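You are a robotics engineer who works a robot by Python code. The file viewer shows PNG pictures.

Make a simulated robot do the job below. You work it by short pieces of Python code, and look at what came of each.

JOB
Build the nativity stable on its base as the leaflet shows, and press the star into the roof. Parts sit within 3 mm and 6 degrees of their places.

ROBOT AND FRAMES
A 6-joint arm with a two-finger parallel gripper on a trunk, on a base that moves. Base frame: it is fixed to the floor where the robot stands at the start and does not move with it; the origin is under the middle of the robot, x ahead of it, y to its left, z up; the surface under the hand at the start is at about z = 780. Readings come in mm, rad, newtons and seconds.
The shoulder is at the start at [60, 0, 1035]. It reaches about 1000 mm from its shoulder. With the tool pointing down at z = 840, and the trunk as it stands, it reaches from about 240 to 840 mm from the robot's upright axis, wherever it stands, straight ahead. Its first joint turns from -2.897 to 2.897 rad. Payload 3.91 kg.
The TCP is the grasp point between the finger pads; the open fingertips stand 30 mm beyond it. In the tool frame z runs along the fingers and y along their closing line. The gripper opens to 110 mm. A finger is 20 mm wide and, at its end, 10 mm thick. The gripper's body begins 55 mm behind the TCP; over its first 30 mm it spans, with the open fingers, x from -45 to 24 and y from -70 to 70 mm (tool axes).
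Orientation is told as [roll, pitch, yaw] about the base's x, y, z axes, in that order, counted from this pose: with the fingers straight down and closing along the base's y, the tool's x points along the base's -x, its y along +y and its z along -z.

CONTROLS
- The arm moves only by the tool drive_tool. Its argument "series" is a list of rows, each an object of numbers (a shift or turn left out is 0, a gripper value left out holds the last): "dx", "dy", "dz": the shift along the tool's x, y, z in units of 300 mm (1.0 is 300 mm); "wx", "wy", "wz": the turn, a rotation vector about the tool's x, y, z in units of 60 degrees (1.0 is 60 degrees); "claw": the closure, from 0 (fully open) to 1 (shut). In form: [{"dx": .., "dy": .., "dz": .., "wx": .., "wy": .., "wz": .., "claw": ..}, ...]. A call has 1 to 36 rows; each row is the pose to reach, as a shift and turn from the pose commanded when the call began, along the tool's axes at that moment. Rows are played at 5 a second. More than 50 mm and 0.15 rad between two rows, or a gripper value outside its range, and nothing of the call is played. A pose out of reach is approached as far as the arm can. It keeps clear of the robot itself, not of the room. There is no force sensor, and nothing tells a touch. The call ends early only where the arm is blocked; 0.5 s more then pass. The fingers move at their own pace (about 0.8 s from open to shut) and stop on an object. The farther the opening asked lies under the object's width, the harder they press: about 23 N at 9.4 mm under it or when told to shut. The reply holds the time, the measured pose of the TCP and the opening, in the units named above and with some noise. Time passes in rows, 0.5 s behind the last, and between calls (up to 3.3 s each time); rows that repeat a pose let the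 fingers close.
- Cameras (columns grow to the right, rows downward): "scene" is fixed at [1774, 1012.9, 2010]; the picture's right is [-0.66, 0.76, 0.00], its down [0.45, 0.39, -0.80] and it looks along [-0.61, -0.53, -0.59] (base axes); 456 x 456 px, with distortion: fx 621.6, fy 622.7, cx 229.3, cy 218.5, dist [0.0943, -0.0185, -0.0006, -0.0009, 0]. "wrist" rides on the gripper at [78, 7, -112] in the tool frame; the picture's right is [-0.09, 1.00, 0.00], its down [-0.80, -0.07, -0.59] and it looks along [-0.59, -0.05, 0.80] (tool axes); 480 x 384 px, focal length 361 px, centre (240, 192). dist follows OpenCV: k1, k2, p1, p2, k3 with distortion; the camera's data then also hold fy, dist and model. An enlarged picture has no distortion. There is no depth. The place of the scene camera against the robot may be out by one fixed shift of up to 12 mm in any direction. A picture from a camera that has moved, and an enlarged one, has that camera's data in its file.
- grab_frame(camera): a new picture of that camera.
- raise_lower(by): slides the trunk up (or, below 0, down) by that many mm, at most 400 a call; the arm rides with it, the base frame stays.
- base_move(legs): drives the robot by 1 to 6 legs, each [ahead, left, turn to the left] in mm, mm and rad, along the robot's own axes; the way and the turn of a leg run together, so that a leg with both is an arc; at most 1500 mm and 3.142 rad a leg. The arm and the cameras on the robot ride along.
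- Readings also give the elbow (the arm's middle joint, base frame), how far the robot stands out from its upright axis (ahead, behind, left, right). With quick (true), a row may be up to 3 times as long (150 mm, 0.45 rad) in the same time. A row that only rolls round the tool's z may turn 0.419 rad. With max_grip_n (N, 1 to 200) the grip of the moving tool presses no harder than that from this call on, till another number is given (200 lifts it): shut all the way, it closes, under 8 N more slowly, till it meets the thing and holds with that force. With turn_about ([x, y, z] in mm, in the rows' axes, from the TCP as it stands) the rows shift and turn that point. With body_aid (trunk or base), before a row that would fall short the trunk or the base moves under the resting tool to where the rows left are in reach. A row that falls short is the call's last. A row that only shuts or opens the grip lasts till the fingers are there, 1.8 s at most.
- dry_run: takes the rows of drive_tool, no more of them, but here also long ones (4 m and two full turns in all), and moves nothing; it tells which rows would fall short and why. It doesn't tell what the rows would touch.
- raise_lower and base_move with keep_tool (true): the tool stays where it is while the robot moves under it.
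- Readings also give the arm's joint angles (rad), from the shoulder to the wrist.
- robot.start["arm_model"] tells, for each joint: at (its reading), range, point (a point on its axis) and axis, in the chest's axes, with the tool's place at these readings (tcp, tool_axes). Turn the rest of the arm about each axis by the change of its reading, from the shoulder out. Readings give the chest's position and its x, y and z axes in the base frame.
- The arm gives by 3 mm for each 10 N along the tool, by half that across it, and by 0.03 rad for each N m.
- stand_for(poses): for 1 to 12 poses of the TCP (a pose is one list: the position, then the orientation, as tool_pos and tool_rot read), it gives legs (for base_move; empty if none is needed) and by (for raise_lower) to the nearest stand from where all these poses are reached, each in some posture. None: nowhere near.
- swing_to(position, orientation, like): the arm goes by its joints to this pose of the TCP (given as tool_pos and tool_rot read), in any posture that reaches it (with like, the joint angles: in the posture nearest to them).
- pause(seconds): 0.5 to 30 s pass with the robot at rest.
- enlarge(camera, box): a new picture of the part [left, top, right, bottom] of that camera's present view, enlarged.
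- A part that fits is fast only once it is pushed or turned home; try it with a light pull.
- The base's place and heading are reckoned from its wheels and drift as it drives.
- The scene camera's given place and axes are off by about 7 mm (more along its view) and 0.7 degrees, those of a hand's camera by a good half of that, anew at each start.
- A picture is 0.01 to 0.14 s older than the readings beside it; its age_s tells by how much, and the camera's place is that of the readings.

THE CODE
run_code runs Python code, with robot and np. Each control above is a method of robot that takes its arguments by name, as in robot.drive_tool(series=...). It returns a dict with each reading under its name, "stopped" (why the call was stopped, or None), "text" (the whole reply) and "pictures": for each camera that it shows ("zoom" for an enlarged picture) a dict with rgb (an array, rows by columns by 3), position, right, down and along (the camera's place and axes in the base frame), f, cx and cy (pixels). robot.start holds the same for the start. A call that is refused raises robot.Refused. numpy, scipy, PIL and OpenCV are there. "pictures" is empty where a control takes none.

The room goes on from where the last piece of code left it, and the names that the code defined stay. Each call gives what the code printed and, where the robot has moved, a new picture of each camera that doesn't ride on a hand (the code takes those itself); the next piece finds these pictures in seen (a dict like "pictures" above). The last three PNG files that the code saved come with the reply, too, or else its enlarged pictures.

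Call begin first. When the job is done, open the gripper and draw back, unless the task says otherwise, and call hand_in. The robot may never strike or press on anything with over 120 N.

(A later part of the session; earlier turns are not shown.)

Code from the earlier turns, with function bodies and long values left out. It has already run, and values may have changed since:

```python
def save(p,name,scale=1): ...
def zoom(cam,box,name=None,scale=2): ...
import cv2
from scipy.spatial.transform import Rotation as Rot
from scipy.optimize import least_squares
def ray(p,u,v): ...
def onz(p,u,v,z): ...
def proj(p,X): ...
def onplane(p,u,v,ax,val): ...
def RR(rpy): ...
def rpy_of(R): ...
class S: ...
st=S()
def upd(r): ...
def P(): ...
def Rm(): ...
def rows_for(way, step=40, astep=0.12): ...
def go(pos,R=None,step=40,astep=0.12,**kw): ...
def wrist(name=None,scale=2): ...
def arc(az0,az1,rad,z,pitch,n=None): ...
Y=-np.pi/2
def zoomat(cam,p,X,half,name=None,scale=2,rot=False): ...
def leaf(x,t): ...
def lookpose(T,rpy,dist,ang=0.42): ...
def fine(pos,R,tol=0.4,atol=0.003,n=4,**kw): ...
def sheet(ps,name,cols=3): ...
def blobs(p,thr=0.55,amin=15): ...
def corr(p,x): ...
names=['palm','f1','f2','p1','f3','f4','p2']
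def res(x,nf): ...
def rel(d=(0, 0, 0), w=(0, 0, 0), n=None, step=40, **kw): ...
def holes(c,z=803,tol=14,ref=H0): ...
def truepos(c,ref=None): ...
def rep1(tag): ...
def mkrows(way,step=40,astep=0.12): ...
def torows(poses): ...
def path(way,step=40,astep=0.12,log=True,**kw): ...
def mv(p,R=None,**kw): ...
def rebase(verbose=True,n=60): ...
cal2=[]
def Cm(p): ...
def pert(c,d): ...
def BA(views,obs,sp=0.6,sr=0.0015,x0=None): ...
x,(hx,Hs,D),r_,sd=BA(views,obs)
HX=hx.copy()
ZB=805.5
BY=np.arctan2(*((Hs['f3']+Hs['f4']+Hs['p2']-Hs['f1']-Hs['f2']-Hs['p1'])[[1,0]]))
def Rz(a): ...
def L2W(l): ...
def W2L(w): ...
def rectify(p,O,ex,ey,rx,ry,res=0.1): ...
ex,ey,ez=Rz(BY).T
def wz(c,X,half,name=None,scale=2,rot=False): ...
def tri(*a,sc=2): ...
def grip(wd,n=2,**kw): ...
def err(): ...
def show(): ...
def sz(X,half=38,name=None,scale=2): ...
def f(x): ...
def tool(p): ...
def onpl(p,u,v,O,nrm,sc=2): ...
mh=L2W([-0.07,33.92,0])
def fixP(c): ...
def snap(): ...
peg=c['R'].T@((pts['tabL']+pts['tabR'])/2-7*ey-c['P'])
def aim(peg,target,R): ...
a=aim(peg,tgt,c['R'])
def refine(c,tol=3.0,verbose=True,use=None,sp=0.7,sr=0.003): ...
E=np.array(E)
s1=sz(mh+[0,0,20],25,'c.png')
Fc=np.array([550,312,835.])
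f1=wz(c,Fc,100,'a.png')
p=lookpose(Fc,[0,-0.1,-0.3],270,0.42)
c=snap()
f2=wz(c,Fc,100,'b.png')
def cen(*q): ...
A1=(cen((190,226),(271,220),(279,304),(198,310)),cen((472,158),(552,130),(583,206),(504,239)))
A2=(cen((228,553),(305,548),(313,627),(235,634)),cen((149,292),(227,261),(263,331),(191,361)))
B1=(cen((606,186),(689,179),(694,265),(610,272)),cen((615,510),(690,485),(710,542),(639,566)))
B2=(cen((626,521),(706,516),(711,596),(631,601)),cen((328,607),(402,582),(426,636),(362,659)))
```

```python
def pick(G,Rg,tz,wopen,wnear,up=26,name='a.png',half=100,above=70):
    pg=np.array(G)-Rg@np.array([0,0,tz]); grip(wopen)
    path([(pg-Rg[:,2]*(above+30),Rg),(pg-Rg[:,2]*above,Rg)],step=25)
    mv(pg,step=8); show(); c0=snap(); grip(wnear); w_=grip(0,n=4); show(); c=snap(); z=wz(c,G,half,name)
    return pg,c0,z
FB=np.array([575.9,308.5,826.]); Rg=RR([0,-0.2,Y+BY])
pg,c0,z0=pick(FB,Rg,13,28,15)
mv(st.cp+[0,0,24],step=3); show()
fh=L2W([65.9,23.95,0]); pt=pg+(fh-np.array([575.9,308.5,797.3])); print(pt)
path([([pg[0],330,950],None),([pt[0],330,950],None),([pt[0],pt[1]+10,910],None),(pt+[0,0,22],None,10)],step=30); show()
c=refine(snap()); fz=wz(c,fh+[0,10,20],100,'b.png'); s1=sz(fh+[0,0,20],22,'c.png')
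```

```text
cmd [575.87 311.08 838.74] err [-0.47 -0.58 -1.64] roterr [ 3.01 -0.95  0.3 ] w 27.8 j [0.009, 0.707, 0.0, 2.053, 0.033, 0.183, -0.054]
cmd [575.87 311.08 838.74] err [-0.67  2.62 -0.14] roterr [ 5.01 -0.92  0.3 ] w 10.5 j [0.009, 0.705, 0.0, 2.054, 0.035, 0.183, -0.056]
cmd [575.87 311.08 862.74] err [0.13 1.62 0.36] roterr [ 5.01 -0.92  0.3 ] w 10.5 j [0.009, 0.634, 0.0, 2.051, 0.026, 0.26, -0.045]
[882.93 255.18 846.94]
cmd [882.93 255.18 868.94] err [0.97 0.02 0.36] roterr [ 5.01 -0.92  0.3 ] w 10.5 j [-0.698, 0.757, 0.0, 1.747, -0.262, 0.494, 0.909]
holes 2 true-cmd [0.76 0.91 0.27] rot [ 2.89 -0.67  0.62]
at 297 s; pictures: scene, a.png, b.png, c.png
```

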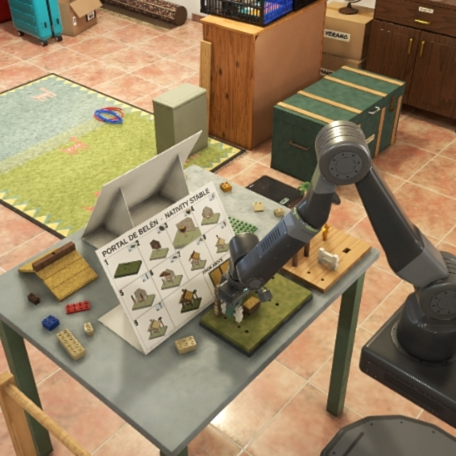

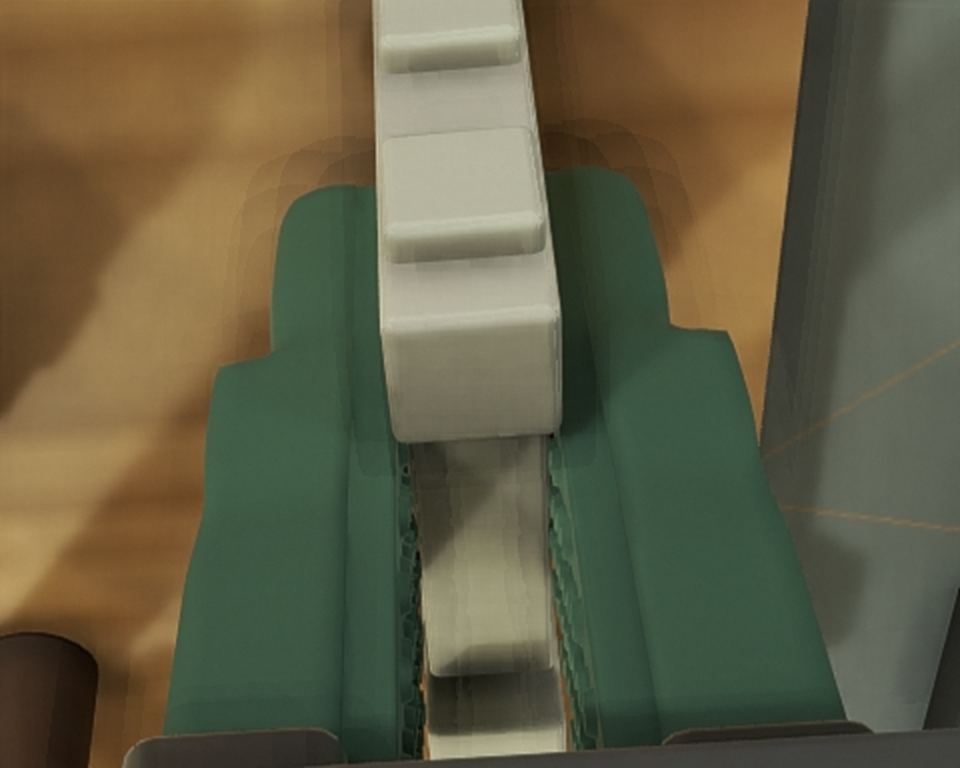

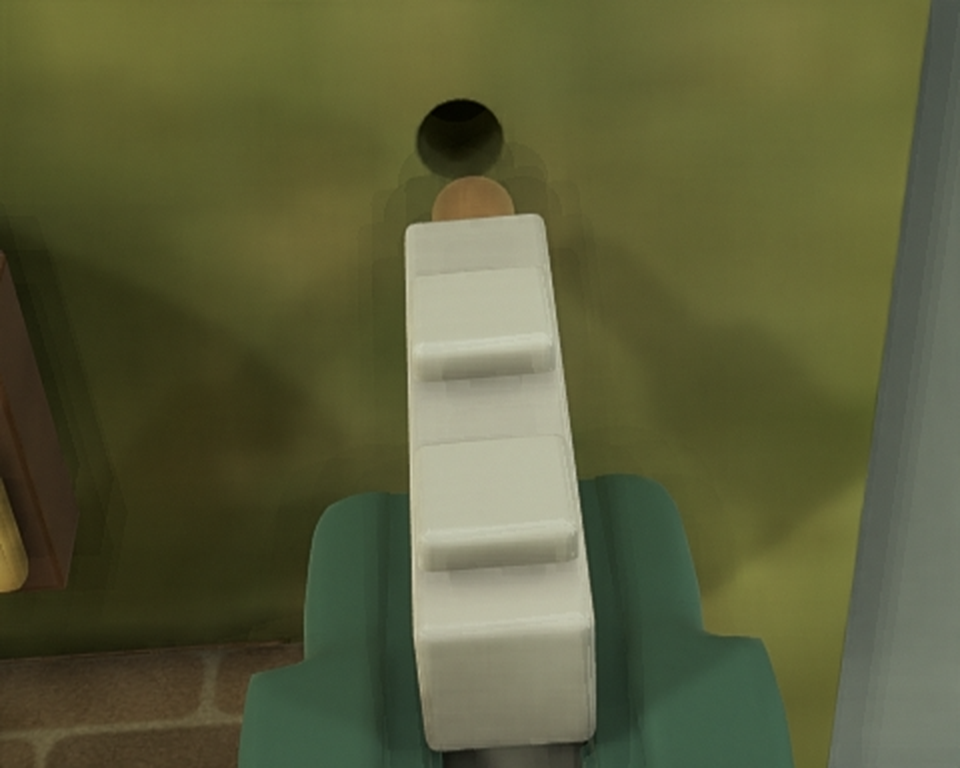

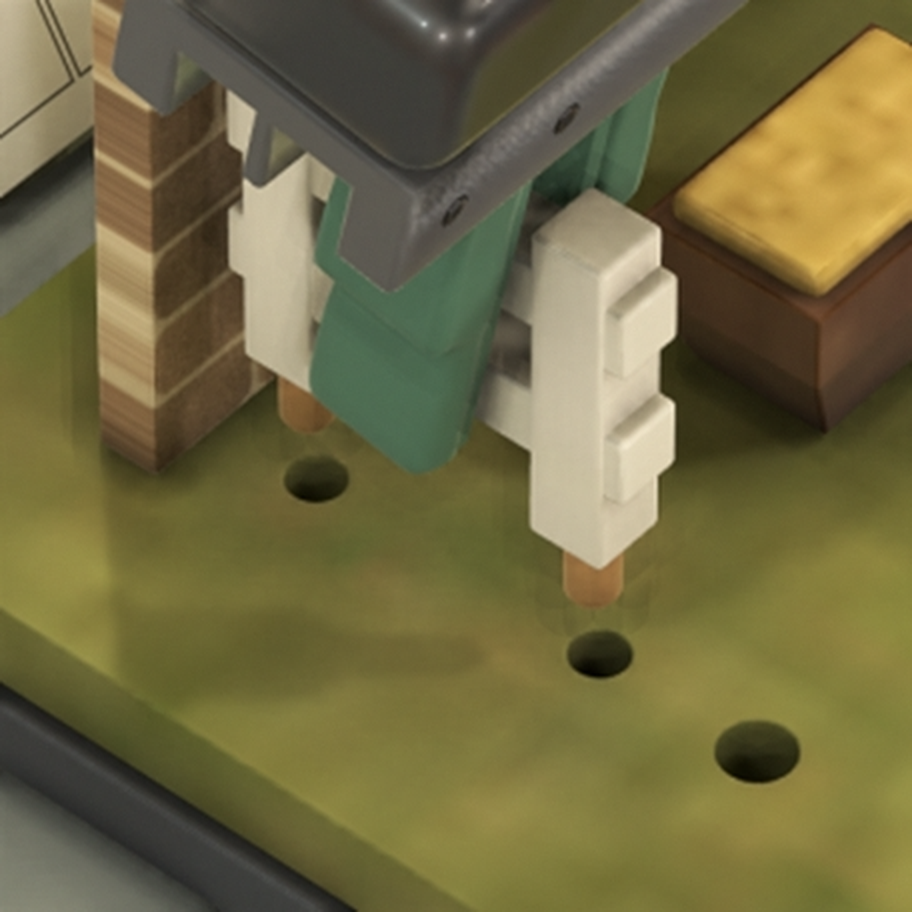

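```python
def vaxis(*a,sc=2):
    A=[];b=[]
    for p,(u,v) in a:
        o,d=ray(p,u/sc,v/sc); n=np.array([-d[1],d[0]]); n/=np.linalg.norm(n); A.append(n); b.append(n@o[:2])
    return np.linalg.lstsq(np.array(A),np.array(b),rcond=None)[0]
print('holes scene',[W2L(onz(s1,u/2,v/2,ZB)) for u,v in [(316,479),(600,654),(757.5,751)]],'wrist',W2L(onz(fz,460/2,138.5/2,ZB)))
xy=vaxis((fz,(473,213)),(s1,(593.5,585))); print('front peg',W2L(np.r_[xy,ZB]))
for n,a_,b_ in [('botL',(405,227),(658,523)),('botR',(542,213),(598,571)),('topR',(593,613),(601,273)),('topL',(415,628),(661,226))]:
    X,e=tri((fz,a_),(s1,b_)); print(n,W2L(X),e)
print('back peg',W2L(onpl(s1,309,405,np.r_[xy,0],ex)),'front tip',W2L(onpl(s1,593.5,590,np.r_[xy,0],ex)),'back corner',W2L(onpl(s1,246,353,np.r_[xy,0]+6*ex,ex)),'front corner',W2L(onpl(s1,531,528,np.r_[xy,0]+6*ex,ex)))
```

```text
holes scene [array([66.03,  0.01,  0.  ]), array([66.  , 47.96,  0.  ]), array([65.98, 73.93,  0.  ])] wrist [65.92 48.08  0.  ]
front peg [66.66 47.34  0.  ]
botL [60.71 52.67 22.8 ] [0.29 0.29]
botR [72.48 52.85 23.24] [0.03 0.03]
topR [72.43 53.14 74.79] [0.41 0.41]
topL [60.83 53.02 74.5 ] [0.16 0.16]
back peg [66.66 -0.51 13.52] front tip [66.66 47.34 11.63] back corner [72.66 -5.92 23.89] front corner [72.66 41.97 23.8 ]
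at 297 s; pictures: none, as the robot has not moved
```

```python
def servo(peg,tgt,h,n=3,tol=0.2,**kw):
    for i in range(n):
        c=refine(snap(),verbose=False,**kw); e=np.asarray(tgt)+[0,0,h]-(c['P']+c['R']@peg)
        print('  servo holes',c['nh'],'err',e)
        if np.linalg.norm(e[:2])<tol and abs(e[2])<0.7: break
        mv(st.cp+e,step=4)
    return c
def descend(peg,tgt,hs,h0,lim=2.0,**kw):
    a=st.cp-[0,0,h0]
    for h in hs:
        mv(a+[0,0,h],step=1.1); c=refine(snap(),verbose=False,**kw); d=c['P']+c['R']@peg-tgt
        print('  h',h,'holes',c['nh'],'at',d,'lag',round(d[2]-h,2),'rot',Rot.from_matrix(c['R']@st.cR.T).as_rotvec()*1000,'w',st.r['gripper_width'])
        if d[2]-h>lim: break
    return a,c,d
# reference point: underside of the front post
peg=c['R'].T@(np.r_[xy,ZB+23.3]-c['P']); tgt=L2W([65.9,47.95,0]); print(peg)
c=servo(peg,tgt,15.5)
a,c,d=descend(peg,tgt,[9,6,3,0,-3,-4.5],15.5,lim=2.4)
s1=sz(fh+[0,0,20],22,'c.png')
```

```text
[27.43 -0.03 35.73]
  servo holes 2 err [-0.76  0.61 -7.79]
  servo holes 1 err [ 1.08 -0.18 -0.38]
  servo holes 1 err [ 0.24  0.1  -0.05]
  h 9 holes 2 at [ 0.06 -0.11  8.61] lag -0.39 rot [ 2.7  -2.06  1.78] w 10.5
  h 6 holes 2 at [ 0.3  -0.2   5.59] lag -0.41 rot [ 2.59 -1.18  0.58] w 10.5
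  h 3 holes 2 at [ 0.29 -0.23  2.66] lag -0.34 rot [ 2.78 -1.61  0.69] w 10.5
  h 0 holes 2 at [0.15 0.23 0.39] lag 0.39 rot [ 2.4  -1.1   0.59] w 10.5
  h -3 holes 2 at [0.17 0.22 0.35] lag 3.35 rot [ 2.17 -0.04  1.14] w 10.5
at 304 s; pictures: scene, c.png
```

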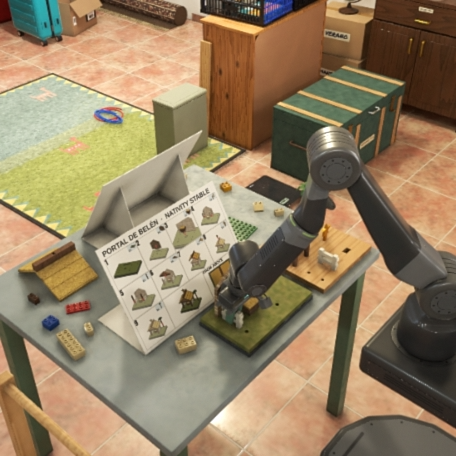

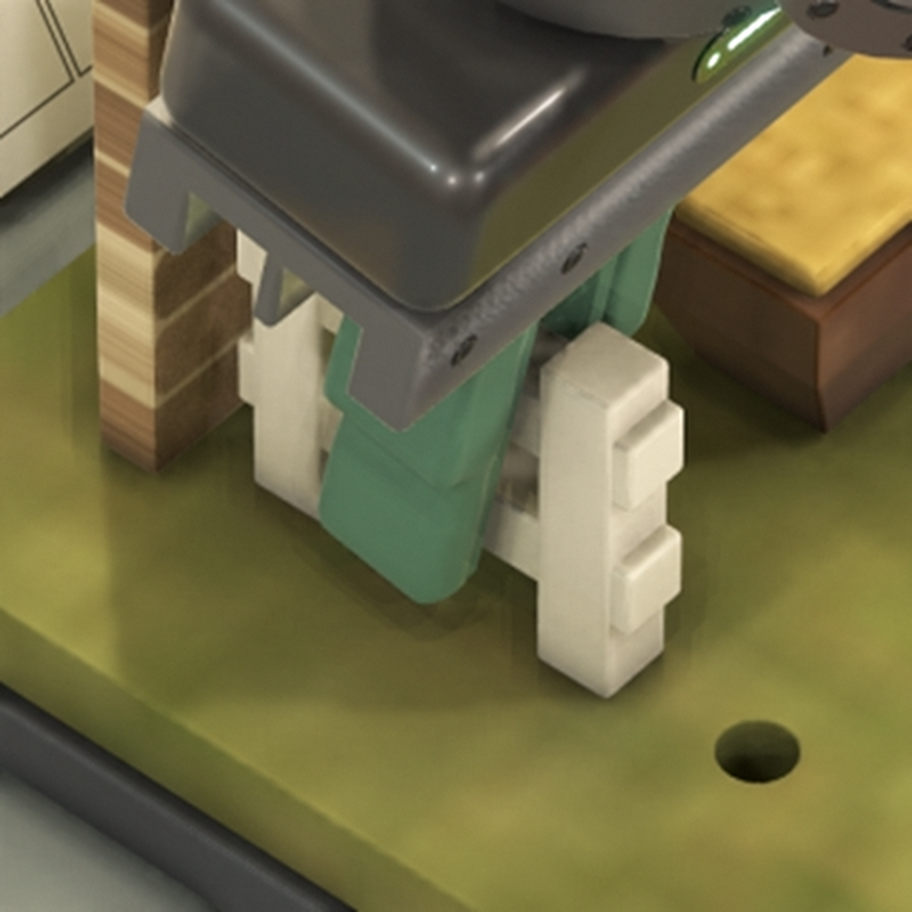

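```python
print('corners',[W2L(onz(s1,u/2,v/2,ZB)) for u,v in [(609,699),(538,656),(664,650),(255,482)]])
mv(a+[0,0,-0.3],step=2); print(grip(28)); mv(st.cp-Rg[:,2]*55,step=10); mv([st.cp[0],330,960])
FA=np.array([516.4,307.8,826.]); mv([516,335,960])
pg,c0,z0=pick(FA,Rg,13,28,15)
mv(st.cp+[0,0,24],step=3); show()
fh=L2W([-65.9,23.95,0]); pt=pg+(fh-np.array([516.4,307.8,797.3])); print(pt)
path([([pg[0],330,950],None),([pt[0],330,950],None),([pt[0],pt[1]+10,910],None),(pt+[0,0,20],None,10)],step=30); show()
c=refine(snap()); fz=wz(c,fh+[0,10,20],100,'b.png'); s1=sz(fh+[0,0,20],22,'c.png')
```

```text
corners [array([71.28, 53.87,  0.  ]), array([71.41, 42.17,  0.  ]), array([60.17, 53.73,  0.  ]), array([71.56, -5.65,  0.  ])]
28.3
cmd [516.37 310.38 838.74] err [0.23 1.02 0.06] roterr [ 4.99  1.04 -0.09] w 28.3 j [0.187, 0.716, 0.0, 1.981, 0.157, 0.253, -0.349]
cmd [516.37 310.38 838.74] err [-1.67  0.92 -0.24] roterr [4.   0.05 0.1 ] w 10.6 j [0.188, 0.717, 0.0, 1.979, 0.159, 0.257, -0.351]
cmd [516.37 310.38 862.74] err [-0.17  0.62 -1.24] roterr [4.   0.05 0.1 ] w 10.6 j [0.183, 0.649, 0.0, 1.983, 0.124, 0.319, -0.311]
[751.14 253.64 846.94]
cmd [751.14 253.64 866.94] err [-0.04  0.96 -0.44] roterr [ 3.99  1.03 -0.09] w 10.6 j [-0.433, 0.7, 0.0, 1.899, -0.218, 0.37, 0.614]
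holes 2 true-cmd [ 0.14  0.53 -0.65] rot [ 4.84 -2.34 -2.31]
at 325 s; pictures: scene, a.png, b.png, c.png
```

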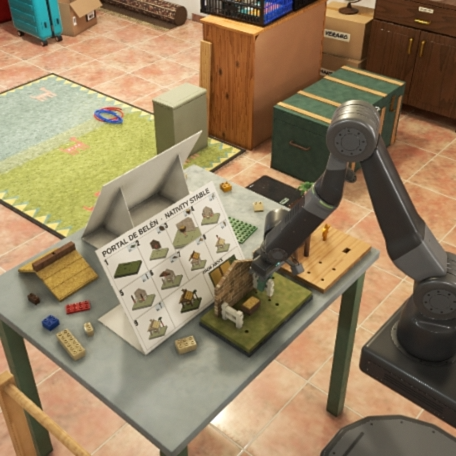

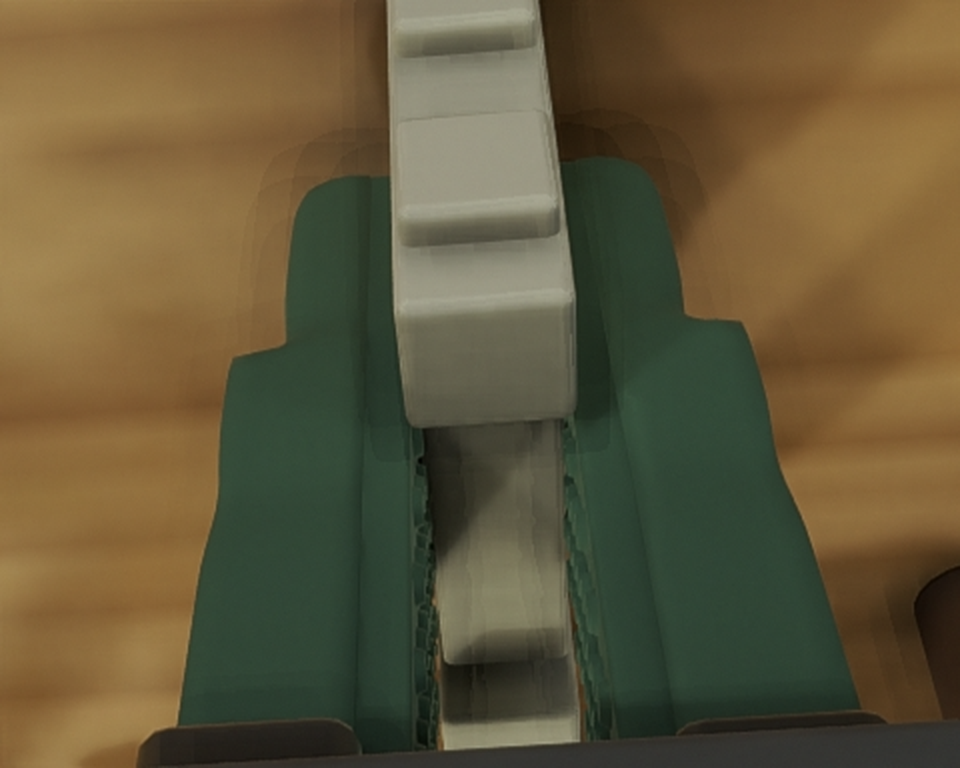

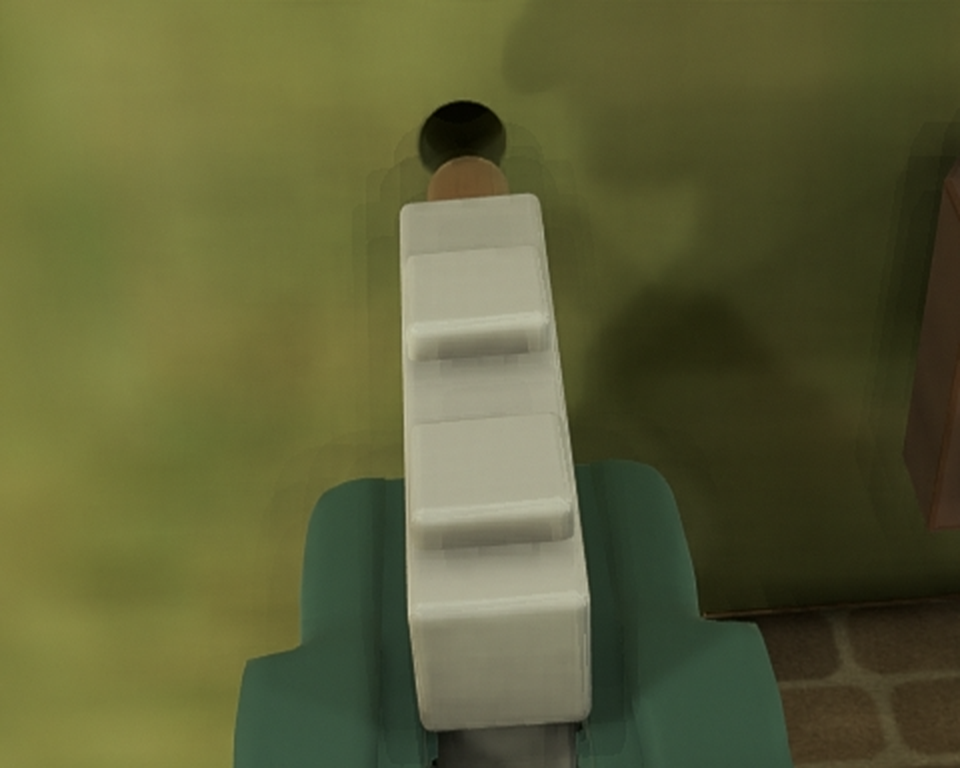

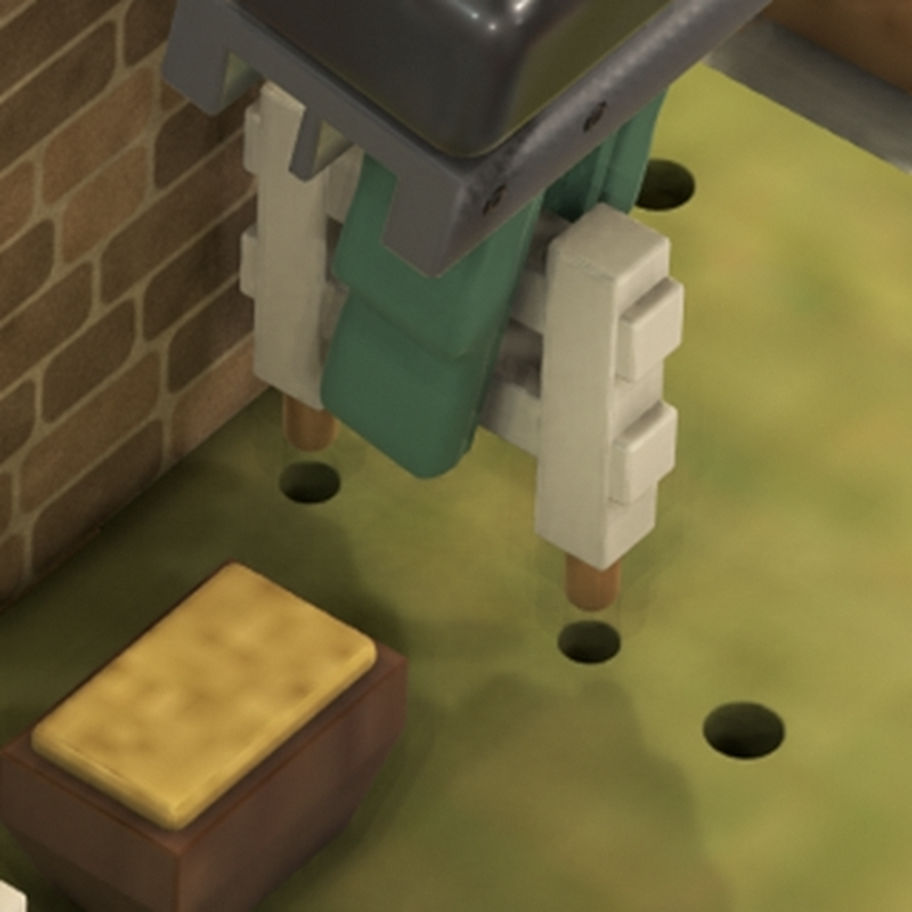

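```python
print('holes scene',[W2L(onz(s1,u/2,v/2,ZB)) for u,v in [(310,482),(589,642),(743.5,730.5)]],'wrist',W2L(onz(fz,463/2,140/2,ZB)))
xy=vaxis((fz,(468,195)),(s1,(592.5,588))); print('front peg',W2L(np.r_[xy,ZB]))
print('back peg',W2L(onpl(s1,310,425,np.r_[xy,0],ex)))
zs=[]
for n,a_,b_ in [('botL',(400,207),(654,526)),('botR',(538,194),(603,572))]:
    X,e=tri((fz,a_),(s1,b_)); print(n,W2L(X),e); zs.append(X[2])
Xp=np.r_[xy,np.mean(zs)]; peg=c['R'].T@(Xp-c['P']); tgt=L2W([-65.9,47.95,0]); print(peg,tgt-Xp)
mv(st.cp+(tgt+[0,0,15.5]-Xp),step=3)
a,c,d=descend(peg,tgt,[15,9,6,3,0,-3,-4.5],15.5,lim=2.4)
s1=sz(fh+[0,0,20],22,'c.png')
```

```text
holes scene [array([-66.07,  -0.07,   0.  ]), array([-65.85,  47.9 ,   0.  ]), array([-65.75,  73.85,   0.  ])] wrist [-65.7   47.65   0.  ]
front peg [-65.62  48.21   0.  ]
back peg [-65.62  -0.02  10.8 ]
botL [-71.52  53.28  20.61] [0.27 0.27]
botR [-59.77  53.69  21.02] [0.35 0.35]
[28.51 -0.01 35.11] [ -0.27  -0.27 -20.81]
  h 15 holes 1 at [-0.88 -0.31 15.17] lag 0.17 rot [ 3.83 -0.34 -0.38] w 10.6
  h 9 holes 1 at [-0.65 -0.28  8.73] lag -0.27 rot [ 4.03 -0.86 -1.45] w 10.6
  h 6 holes 2 at [-0.32  0.47  6.73] lag 0.73 rot [ 5.23 -0.42  0.53] w 10.6
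  h 3 holes 2 at [-0.35  0.39  3.32] lag 0.32 rot [ 4.29 -0.16  0.52] w 10.6
  h 0 holes 2 at [-0.33  0.3   0.9 ] lag 0.9 rot [ 5.17 -1.19  0.73] w 10.6
  h -3 holes 2 at [-0.32  0.26  0.68] lag 3.68 rot [ 4.74 -1.23  0.98] w 10.6
at 331 s; pictures: scene, c.png
```

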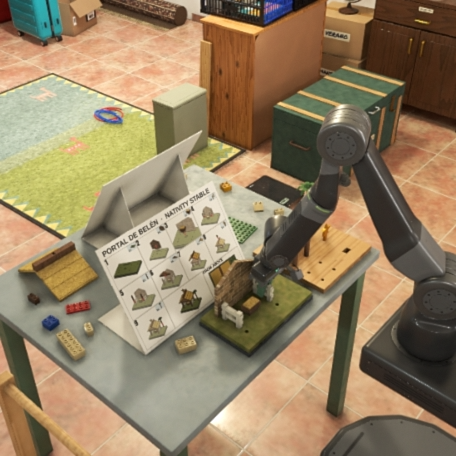

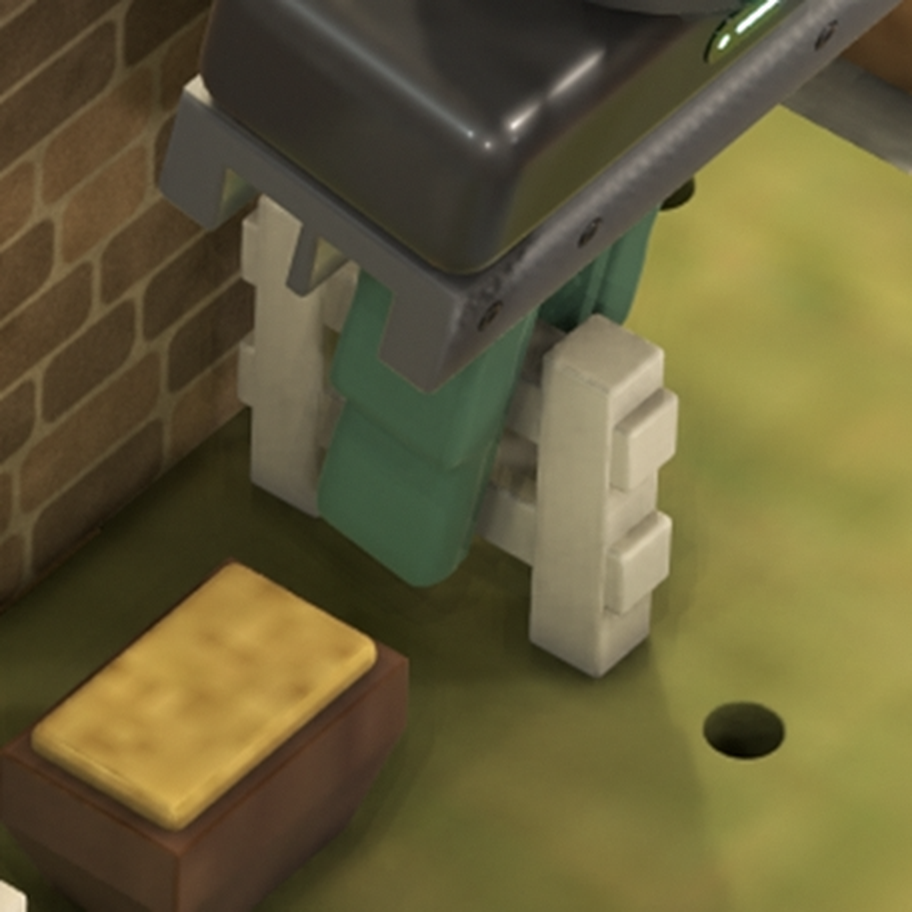

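```python
print('corners',[W2L(onz(s1,u/2,v/2,ZB)) for u,v in [(598,679),(529,638),(650,633),(251,481)]])
mv(a+[0,0,0],step=2); print(grip(28)); mv(st.cp-Rg[:,2]*55,step=10); mv([st.cp[0],330,980])
Pc=np.array([548,220,860.])
p=lookpose(Pc,[0,0.35,Y],270,0.42); print(p); path([(p+[0,30,20],[0,0.35,Y]),(p,None)]); c=snap(); q1=wz(c,Pc,120,'a.png')
p=lookpose(Pc,[0,-0.3,Y],270,0.42); print(p); path([(p,[0,-0.3,Y])]); show(); c=snap(); q2=wz(c,Pc,120,'b.png')
q3=sz([540,215,840],32,'c.png')
```

```text
corners [array([-61.  ,  53.15,   0.  ]), array([-61.26,  41.31,   0.  ]), array([-72.53,  53.06,   0.  ]), array([-61.03,  -6.3 ,   0.  ])]
28.4
[549.1  204.02 997.38]
[549.1  290.42 979.04]
cmd [549.1  290.42 979.04] err [-1.1   1.78 -0.24] roterr [-2.    2.87 -1.09] w 28.4 j [0.089, 0.349, 0.0, 1.951, 0.045, 0.539, -0.124]
at 339 s; pictures: scene, a.png, b.png, c.png
```

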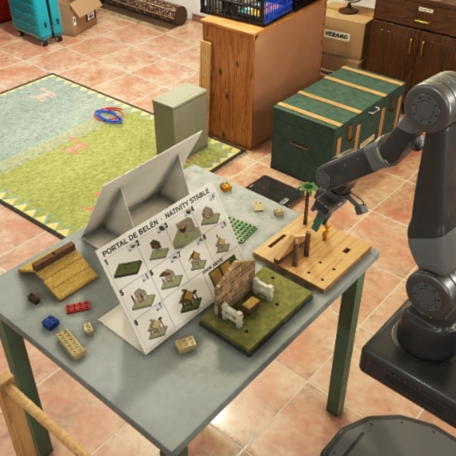

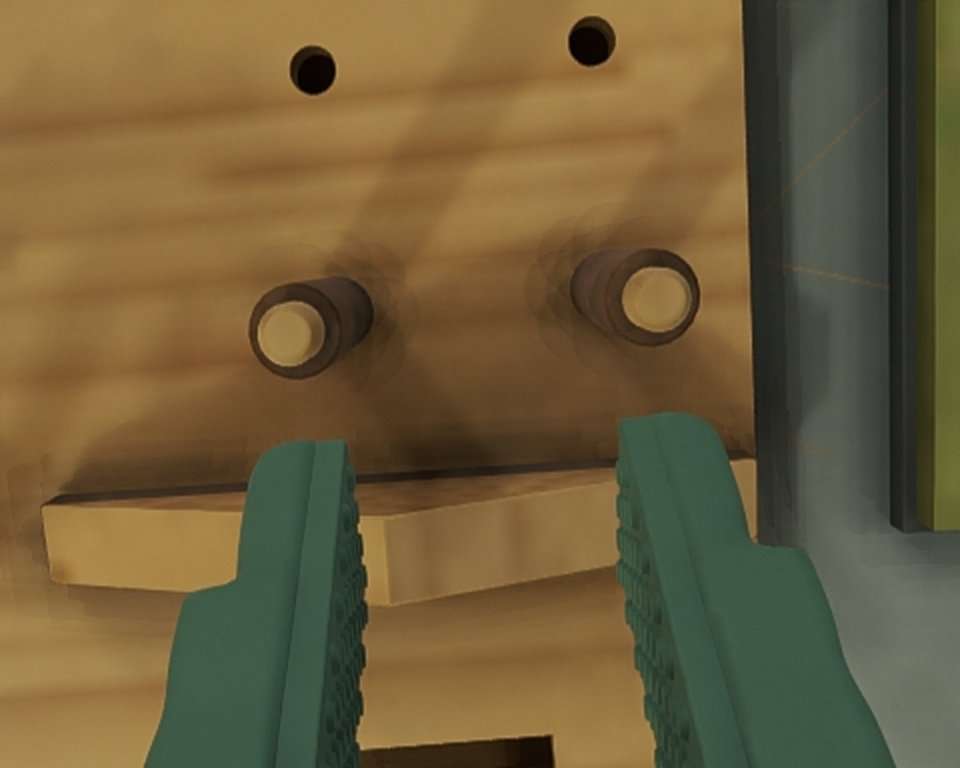

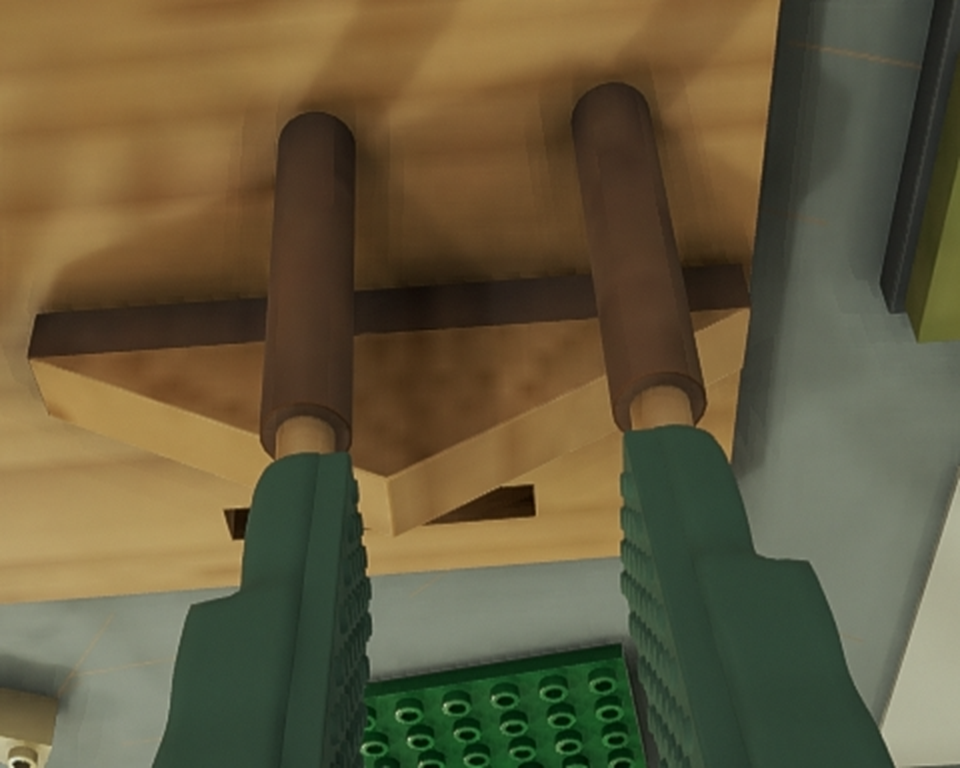

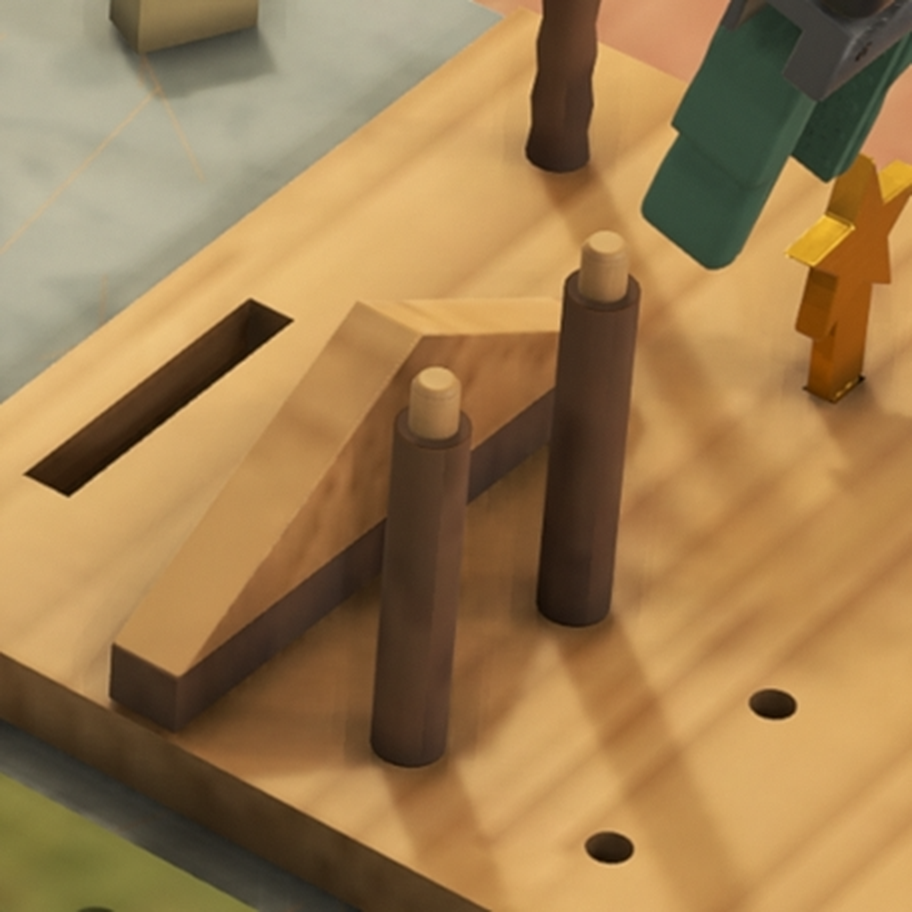

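```python
print('postA top',*tri((q1,(286,334)),(q3,(604,243))),'postB top',*tri((q1,(661,299)),(q3,(435,379))))
print('postA sh',*tri((q1,(295,330)),(q3,(602,288))),'postB sh',*tri((q1,(653,297)),(q3,(433,425))))
print('A foot',onz(q3,574/2,602/2,797.5),'B foot',onz(q3,408/2,742/2,797.5), 'fence holes',*tri((q1,(313,70)),(q3,(773,704))),*tri((q1,(592,41)),(q3,(609,847))))
print('dia',np.linalg.norm(onz(q1,249/2,330/2,882)-onz(q1,341/2,330/2,882)))
for n,a_,b_,s_ in [('apexF',(385,517),(389,478),(423,336)),('apexB',(388,605),(394,537),(357,301))]: print(n,*tri((q1,a_),(q2,b_),(q3,s_)))
print('gable LF',*tri((q1,(41,506)),(q2,(28,358))),'LB',*tri((q1,(52,582)),(q2,(48,413))),'RF',*tri((q2,(750,307)),(q3,(179,677))),'RFbot',*tri((q2,(743,263)),(q3,(176,733))))
sa=sz(L2W([-66,24,25]),14,'a.png'); sb=sz(L2W([66,24,25]),14,'b.png')
```

```text
postA top [517.63 233.22 894.07] [0.23 0.23] postB top [577.39 233.91 894.  ] [0.2 0.2]
postA sh [517.61 233.45 882.47] [0.02 0.02] postB sh [577.45 234.07 882.3 ] [0.01 0.01]
A foot [516.87 233.03 797.5 ] B foot [577.16 233.73 797.5 ] fence holes [516.84 284.09 797.4 ] [0.06 0.06] [576.73 284.73 797.41] [0.03 0.03]
dia 15.516367622837006
apexF [528.61 196.84 858.48] [0.45 0.74 0.77]
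apexB [527.87 179.4  858.46] [0.63 0.75 0.6 ]
gable LF [449.67 197.58 815.75] [0.35 0.35] LB [448.91 180.08 814.3 ] [0.2 0.2] RF [607.34 195.38 813.83] [0.62 0.62] RFbot [607.99 195.8  799.31] [0.71 0.71]
at 339 s; pictures: a.png, b.png
```

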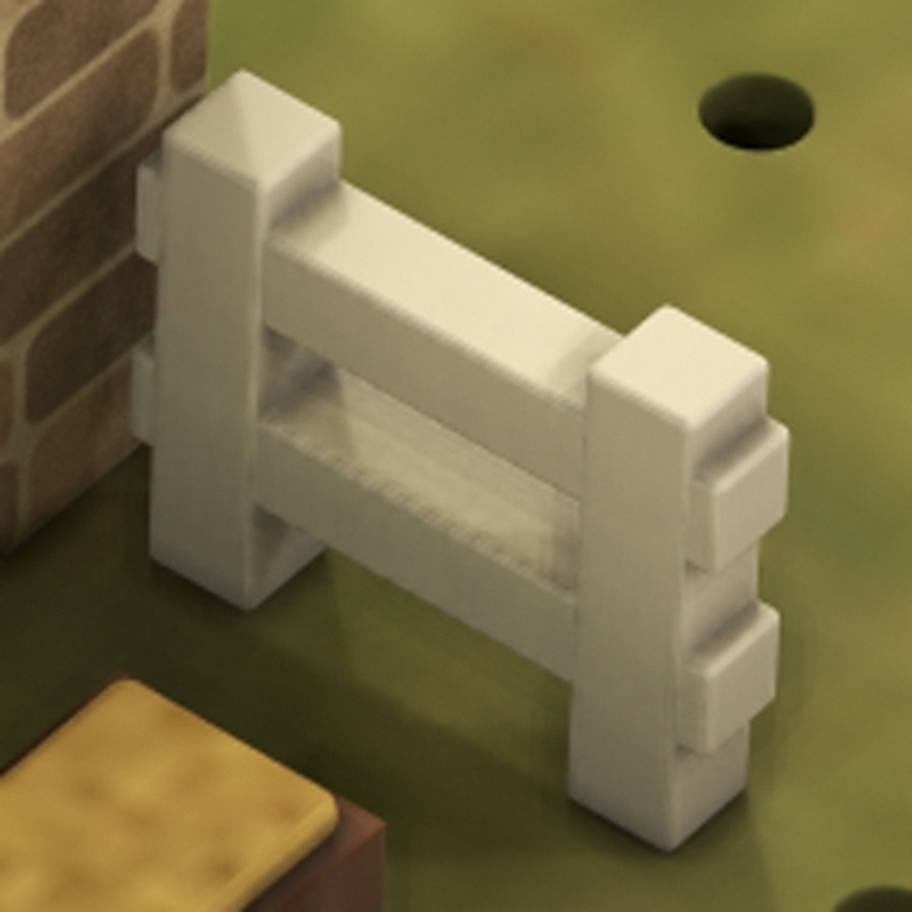

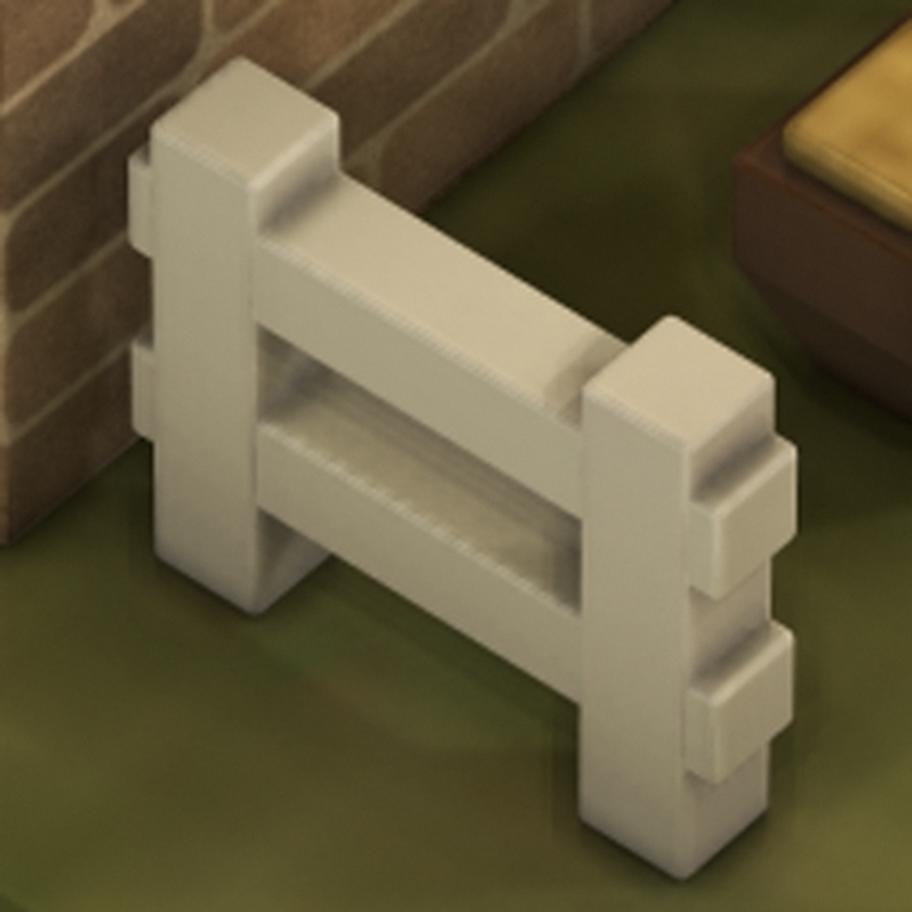

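```python
for s_,X,uvs in [(sa,-65.9,[(679,366),(252,128),(669,855),(248,612)]),(sb,65.9,[(679,382),(245,120),(682,884),(254,618)])]:
    print([W2L(onpl(s_,u,v,L2W([X+(0 if i<2 else 5.6),0,0]),ex)) for i,(u,v) in enumerate(uvs)])
```

```text
[array([-65.9 ,  48.24,  51.94]), array([-65.9 ,   0.23,  52.15]), array([-60.3 ,  53.74,   0.44]), array([-60.3 ,   5.71,   0.79])]
[array([65.9 , 48.29, 51.27]), array([65.9 ,  0.18, 51.39]), array([71.5 , 53.72, -0.41]), array([71.5 ,  5.58, -0.28])]
at 339 s; pictures: none, as the robot has not moved
```

```python
print(grip(0,n=1))
Rp=RR([0,-0.12,Y+BY]); tip=L2W([-65.9,25,46+1.2]); pp=tip-Rp[:,2]*30
path([([600,320,990],Rp),(pp+[0,30,80],Rp),(pp+[0,0,15],Rp,12)],step=30)
for h in (4,1,-2,-4,-6):
    mv(pp+[0,0,h],step=2); c=refine(snap(),verbose=False); print(h,c['nh'],c['P']-pp,P()-pp)
mv(pp+[0,0,15],step=5); mv(pp+[0,40,110])
sa2=sz(L2W([-66,24,25]),14,'a.png')
g1=sa['rgb'].mean(2).astype(np.float32); g2=sa2['rgb'].mean(2).astype(np.float32)
print('shift px',cv2.phaseCorrelate(g1[140:300,280:410],g2[140:300,280:410]))
```

```text
0.2
4 1 [0.06 0.38 3.49] [-0.62  0.3   3.82]
1 1 [-0.57 -0.33  0.22] [0.58 0.6  1.02]
-2 1 [0.2  0.7  0.63] [-0.62  0.8   0.22]
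-4 1 [-0.06  0.64  0.56] [-0.92  0.8   0.12]
-6 1 [-0.06  0.66  0.54] [-0.92  0.8   0.12]
shift px ((0.47028767390536075, -0.0725514835216785), 1.0185755009121364)
at 351 s; pictures: scene, a.png
```

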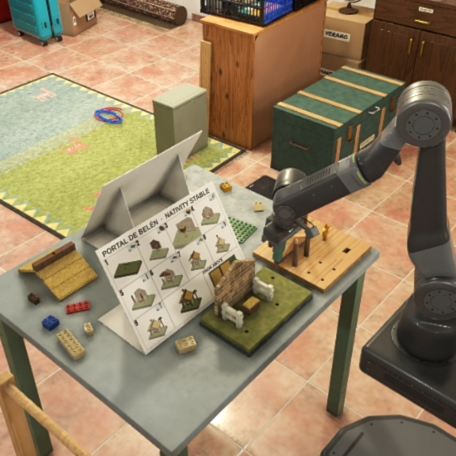

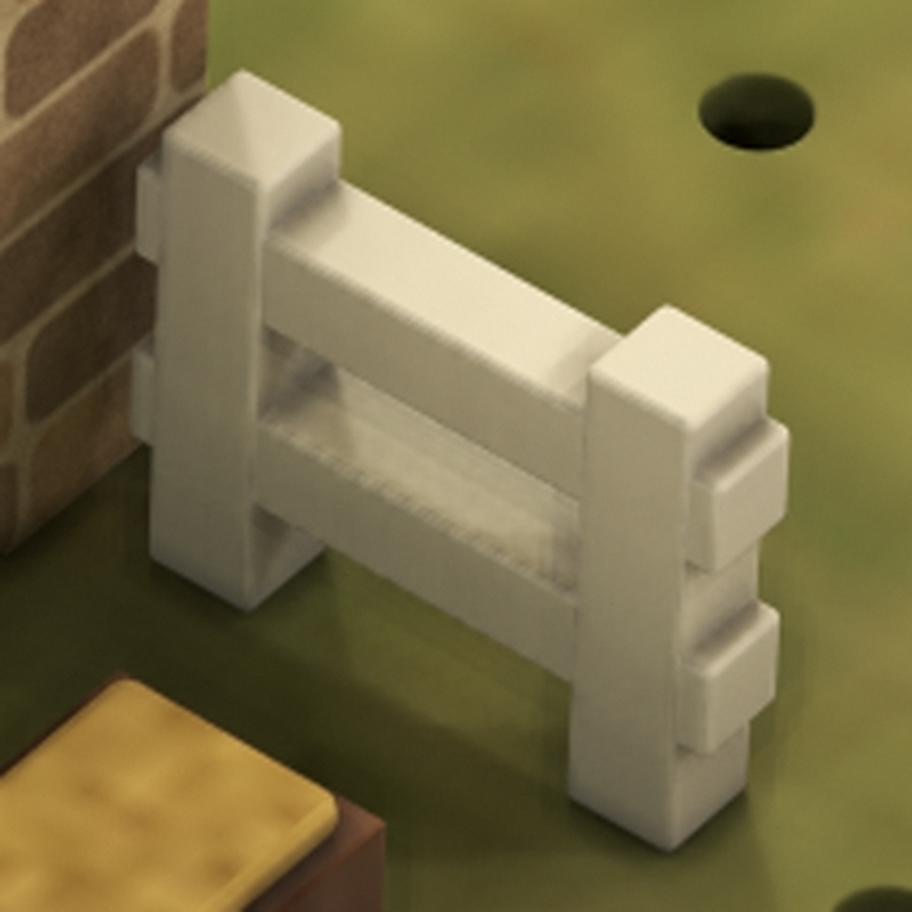

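```python
PB=np.array([577.3,233.9,866.]); Rg=RR([0,-0.15,Y+BY]); mv([600,280,1000],Rg)
pg,c0,z0=pick(PB,Rg,14,34,20,above=60)
mv(st.cp+[0,0,24],step=3); show()
ph=L2W([65.9,73.86,0]); pt=pg+(ph-np.array([577.3,233.9,797.4])); print(pt)
path([([pg[0],pg[1],960],None),([pg[0]+40,340,1000],None),([pt[0],340,1000],None),([pt[0],pt[1],950],None),(pt+[0,0,21],None,10)],step=30); show()
c=refine(snap()); fz=wz(c,ph+[0,0,25],100,'b.png'); s1=sz(ph+[0,0,42],24,'c.png')
```

```text
cmd [577.28 235.99 879.84] err [ 0.52  0.21 -1.74] roterr [ 0.02 -1.98  1.4 ] w 33.6 j [0.002, 0.684, 0.0, 1.805, 0.007, 0.503, -0.021]
cmd [577.28 235.99 879.84] err [ 0.12 -1.09 -0.94] roterr [ 2.02 -1.95  1.4 ] w 15.0 j [0.003, 0.684, 0.0, 1.801, 0.007, 0.508, -0.021]
cmd [577.28 235.99 903.84] err [0.32 0.31 0.36] roterr [ 3.01 -0.95  1.25] w 15.0 j [0.002, 0.63, 0.0, 1.792, 0.005, 0.572, -0.017]
[882.35 304.6  887.94]
cmd [882.35 304.6  908.94] err [-2.15  0.4  -0.04] roterr [ 1.01 -0.98  1.25] w 15.0 j [-0.759, 0.621, 0.0, 1.819, -0.178, 0.597, 0.888]
holes 1 true-cmd [-0.73  0.42  0.53] rot [ 1.9  -1.48 -0.5 ]
at 367 s; pictures: scene, a.png, b.png, c.png
```

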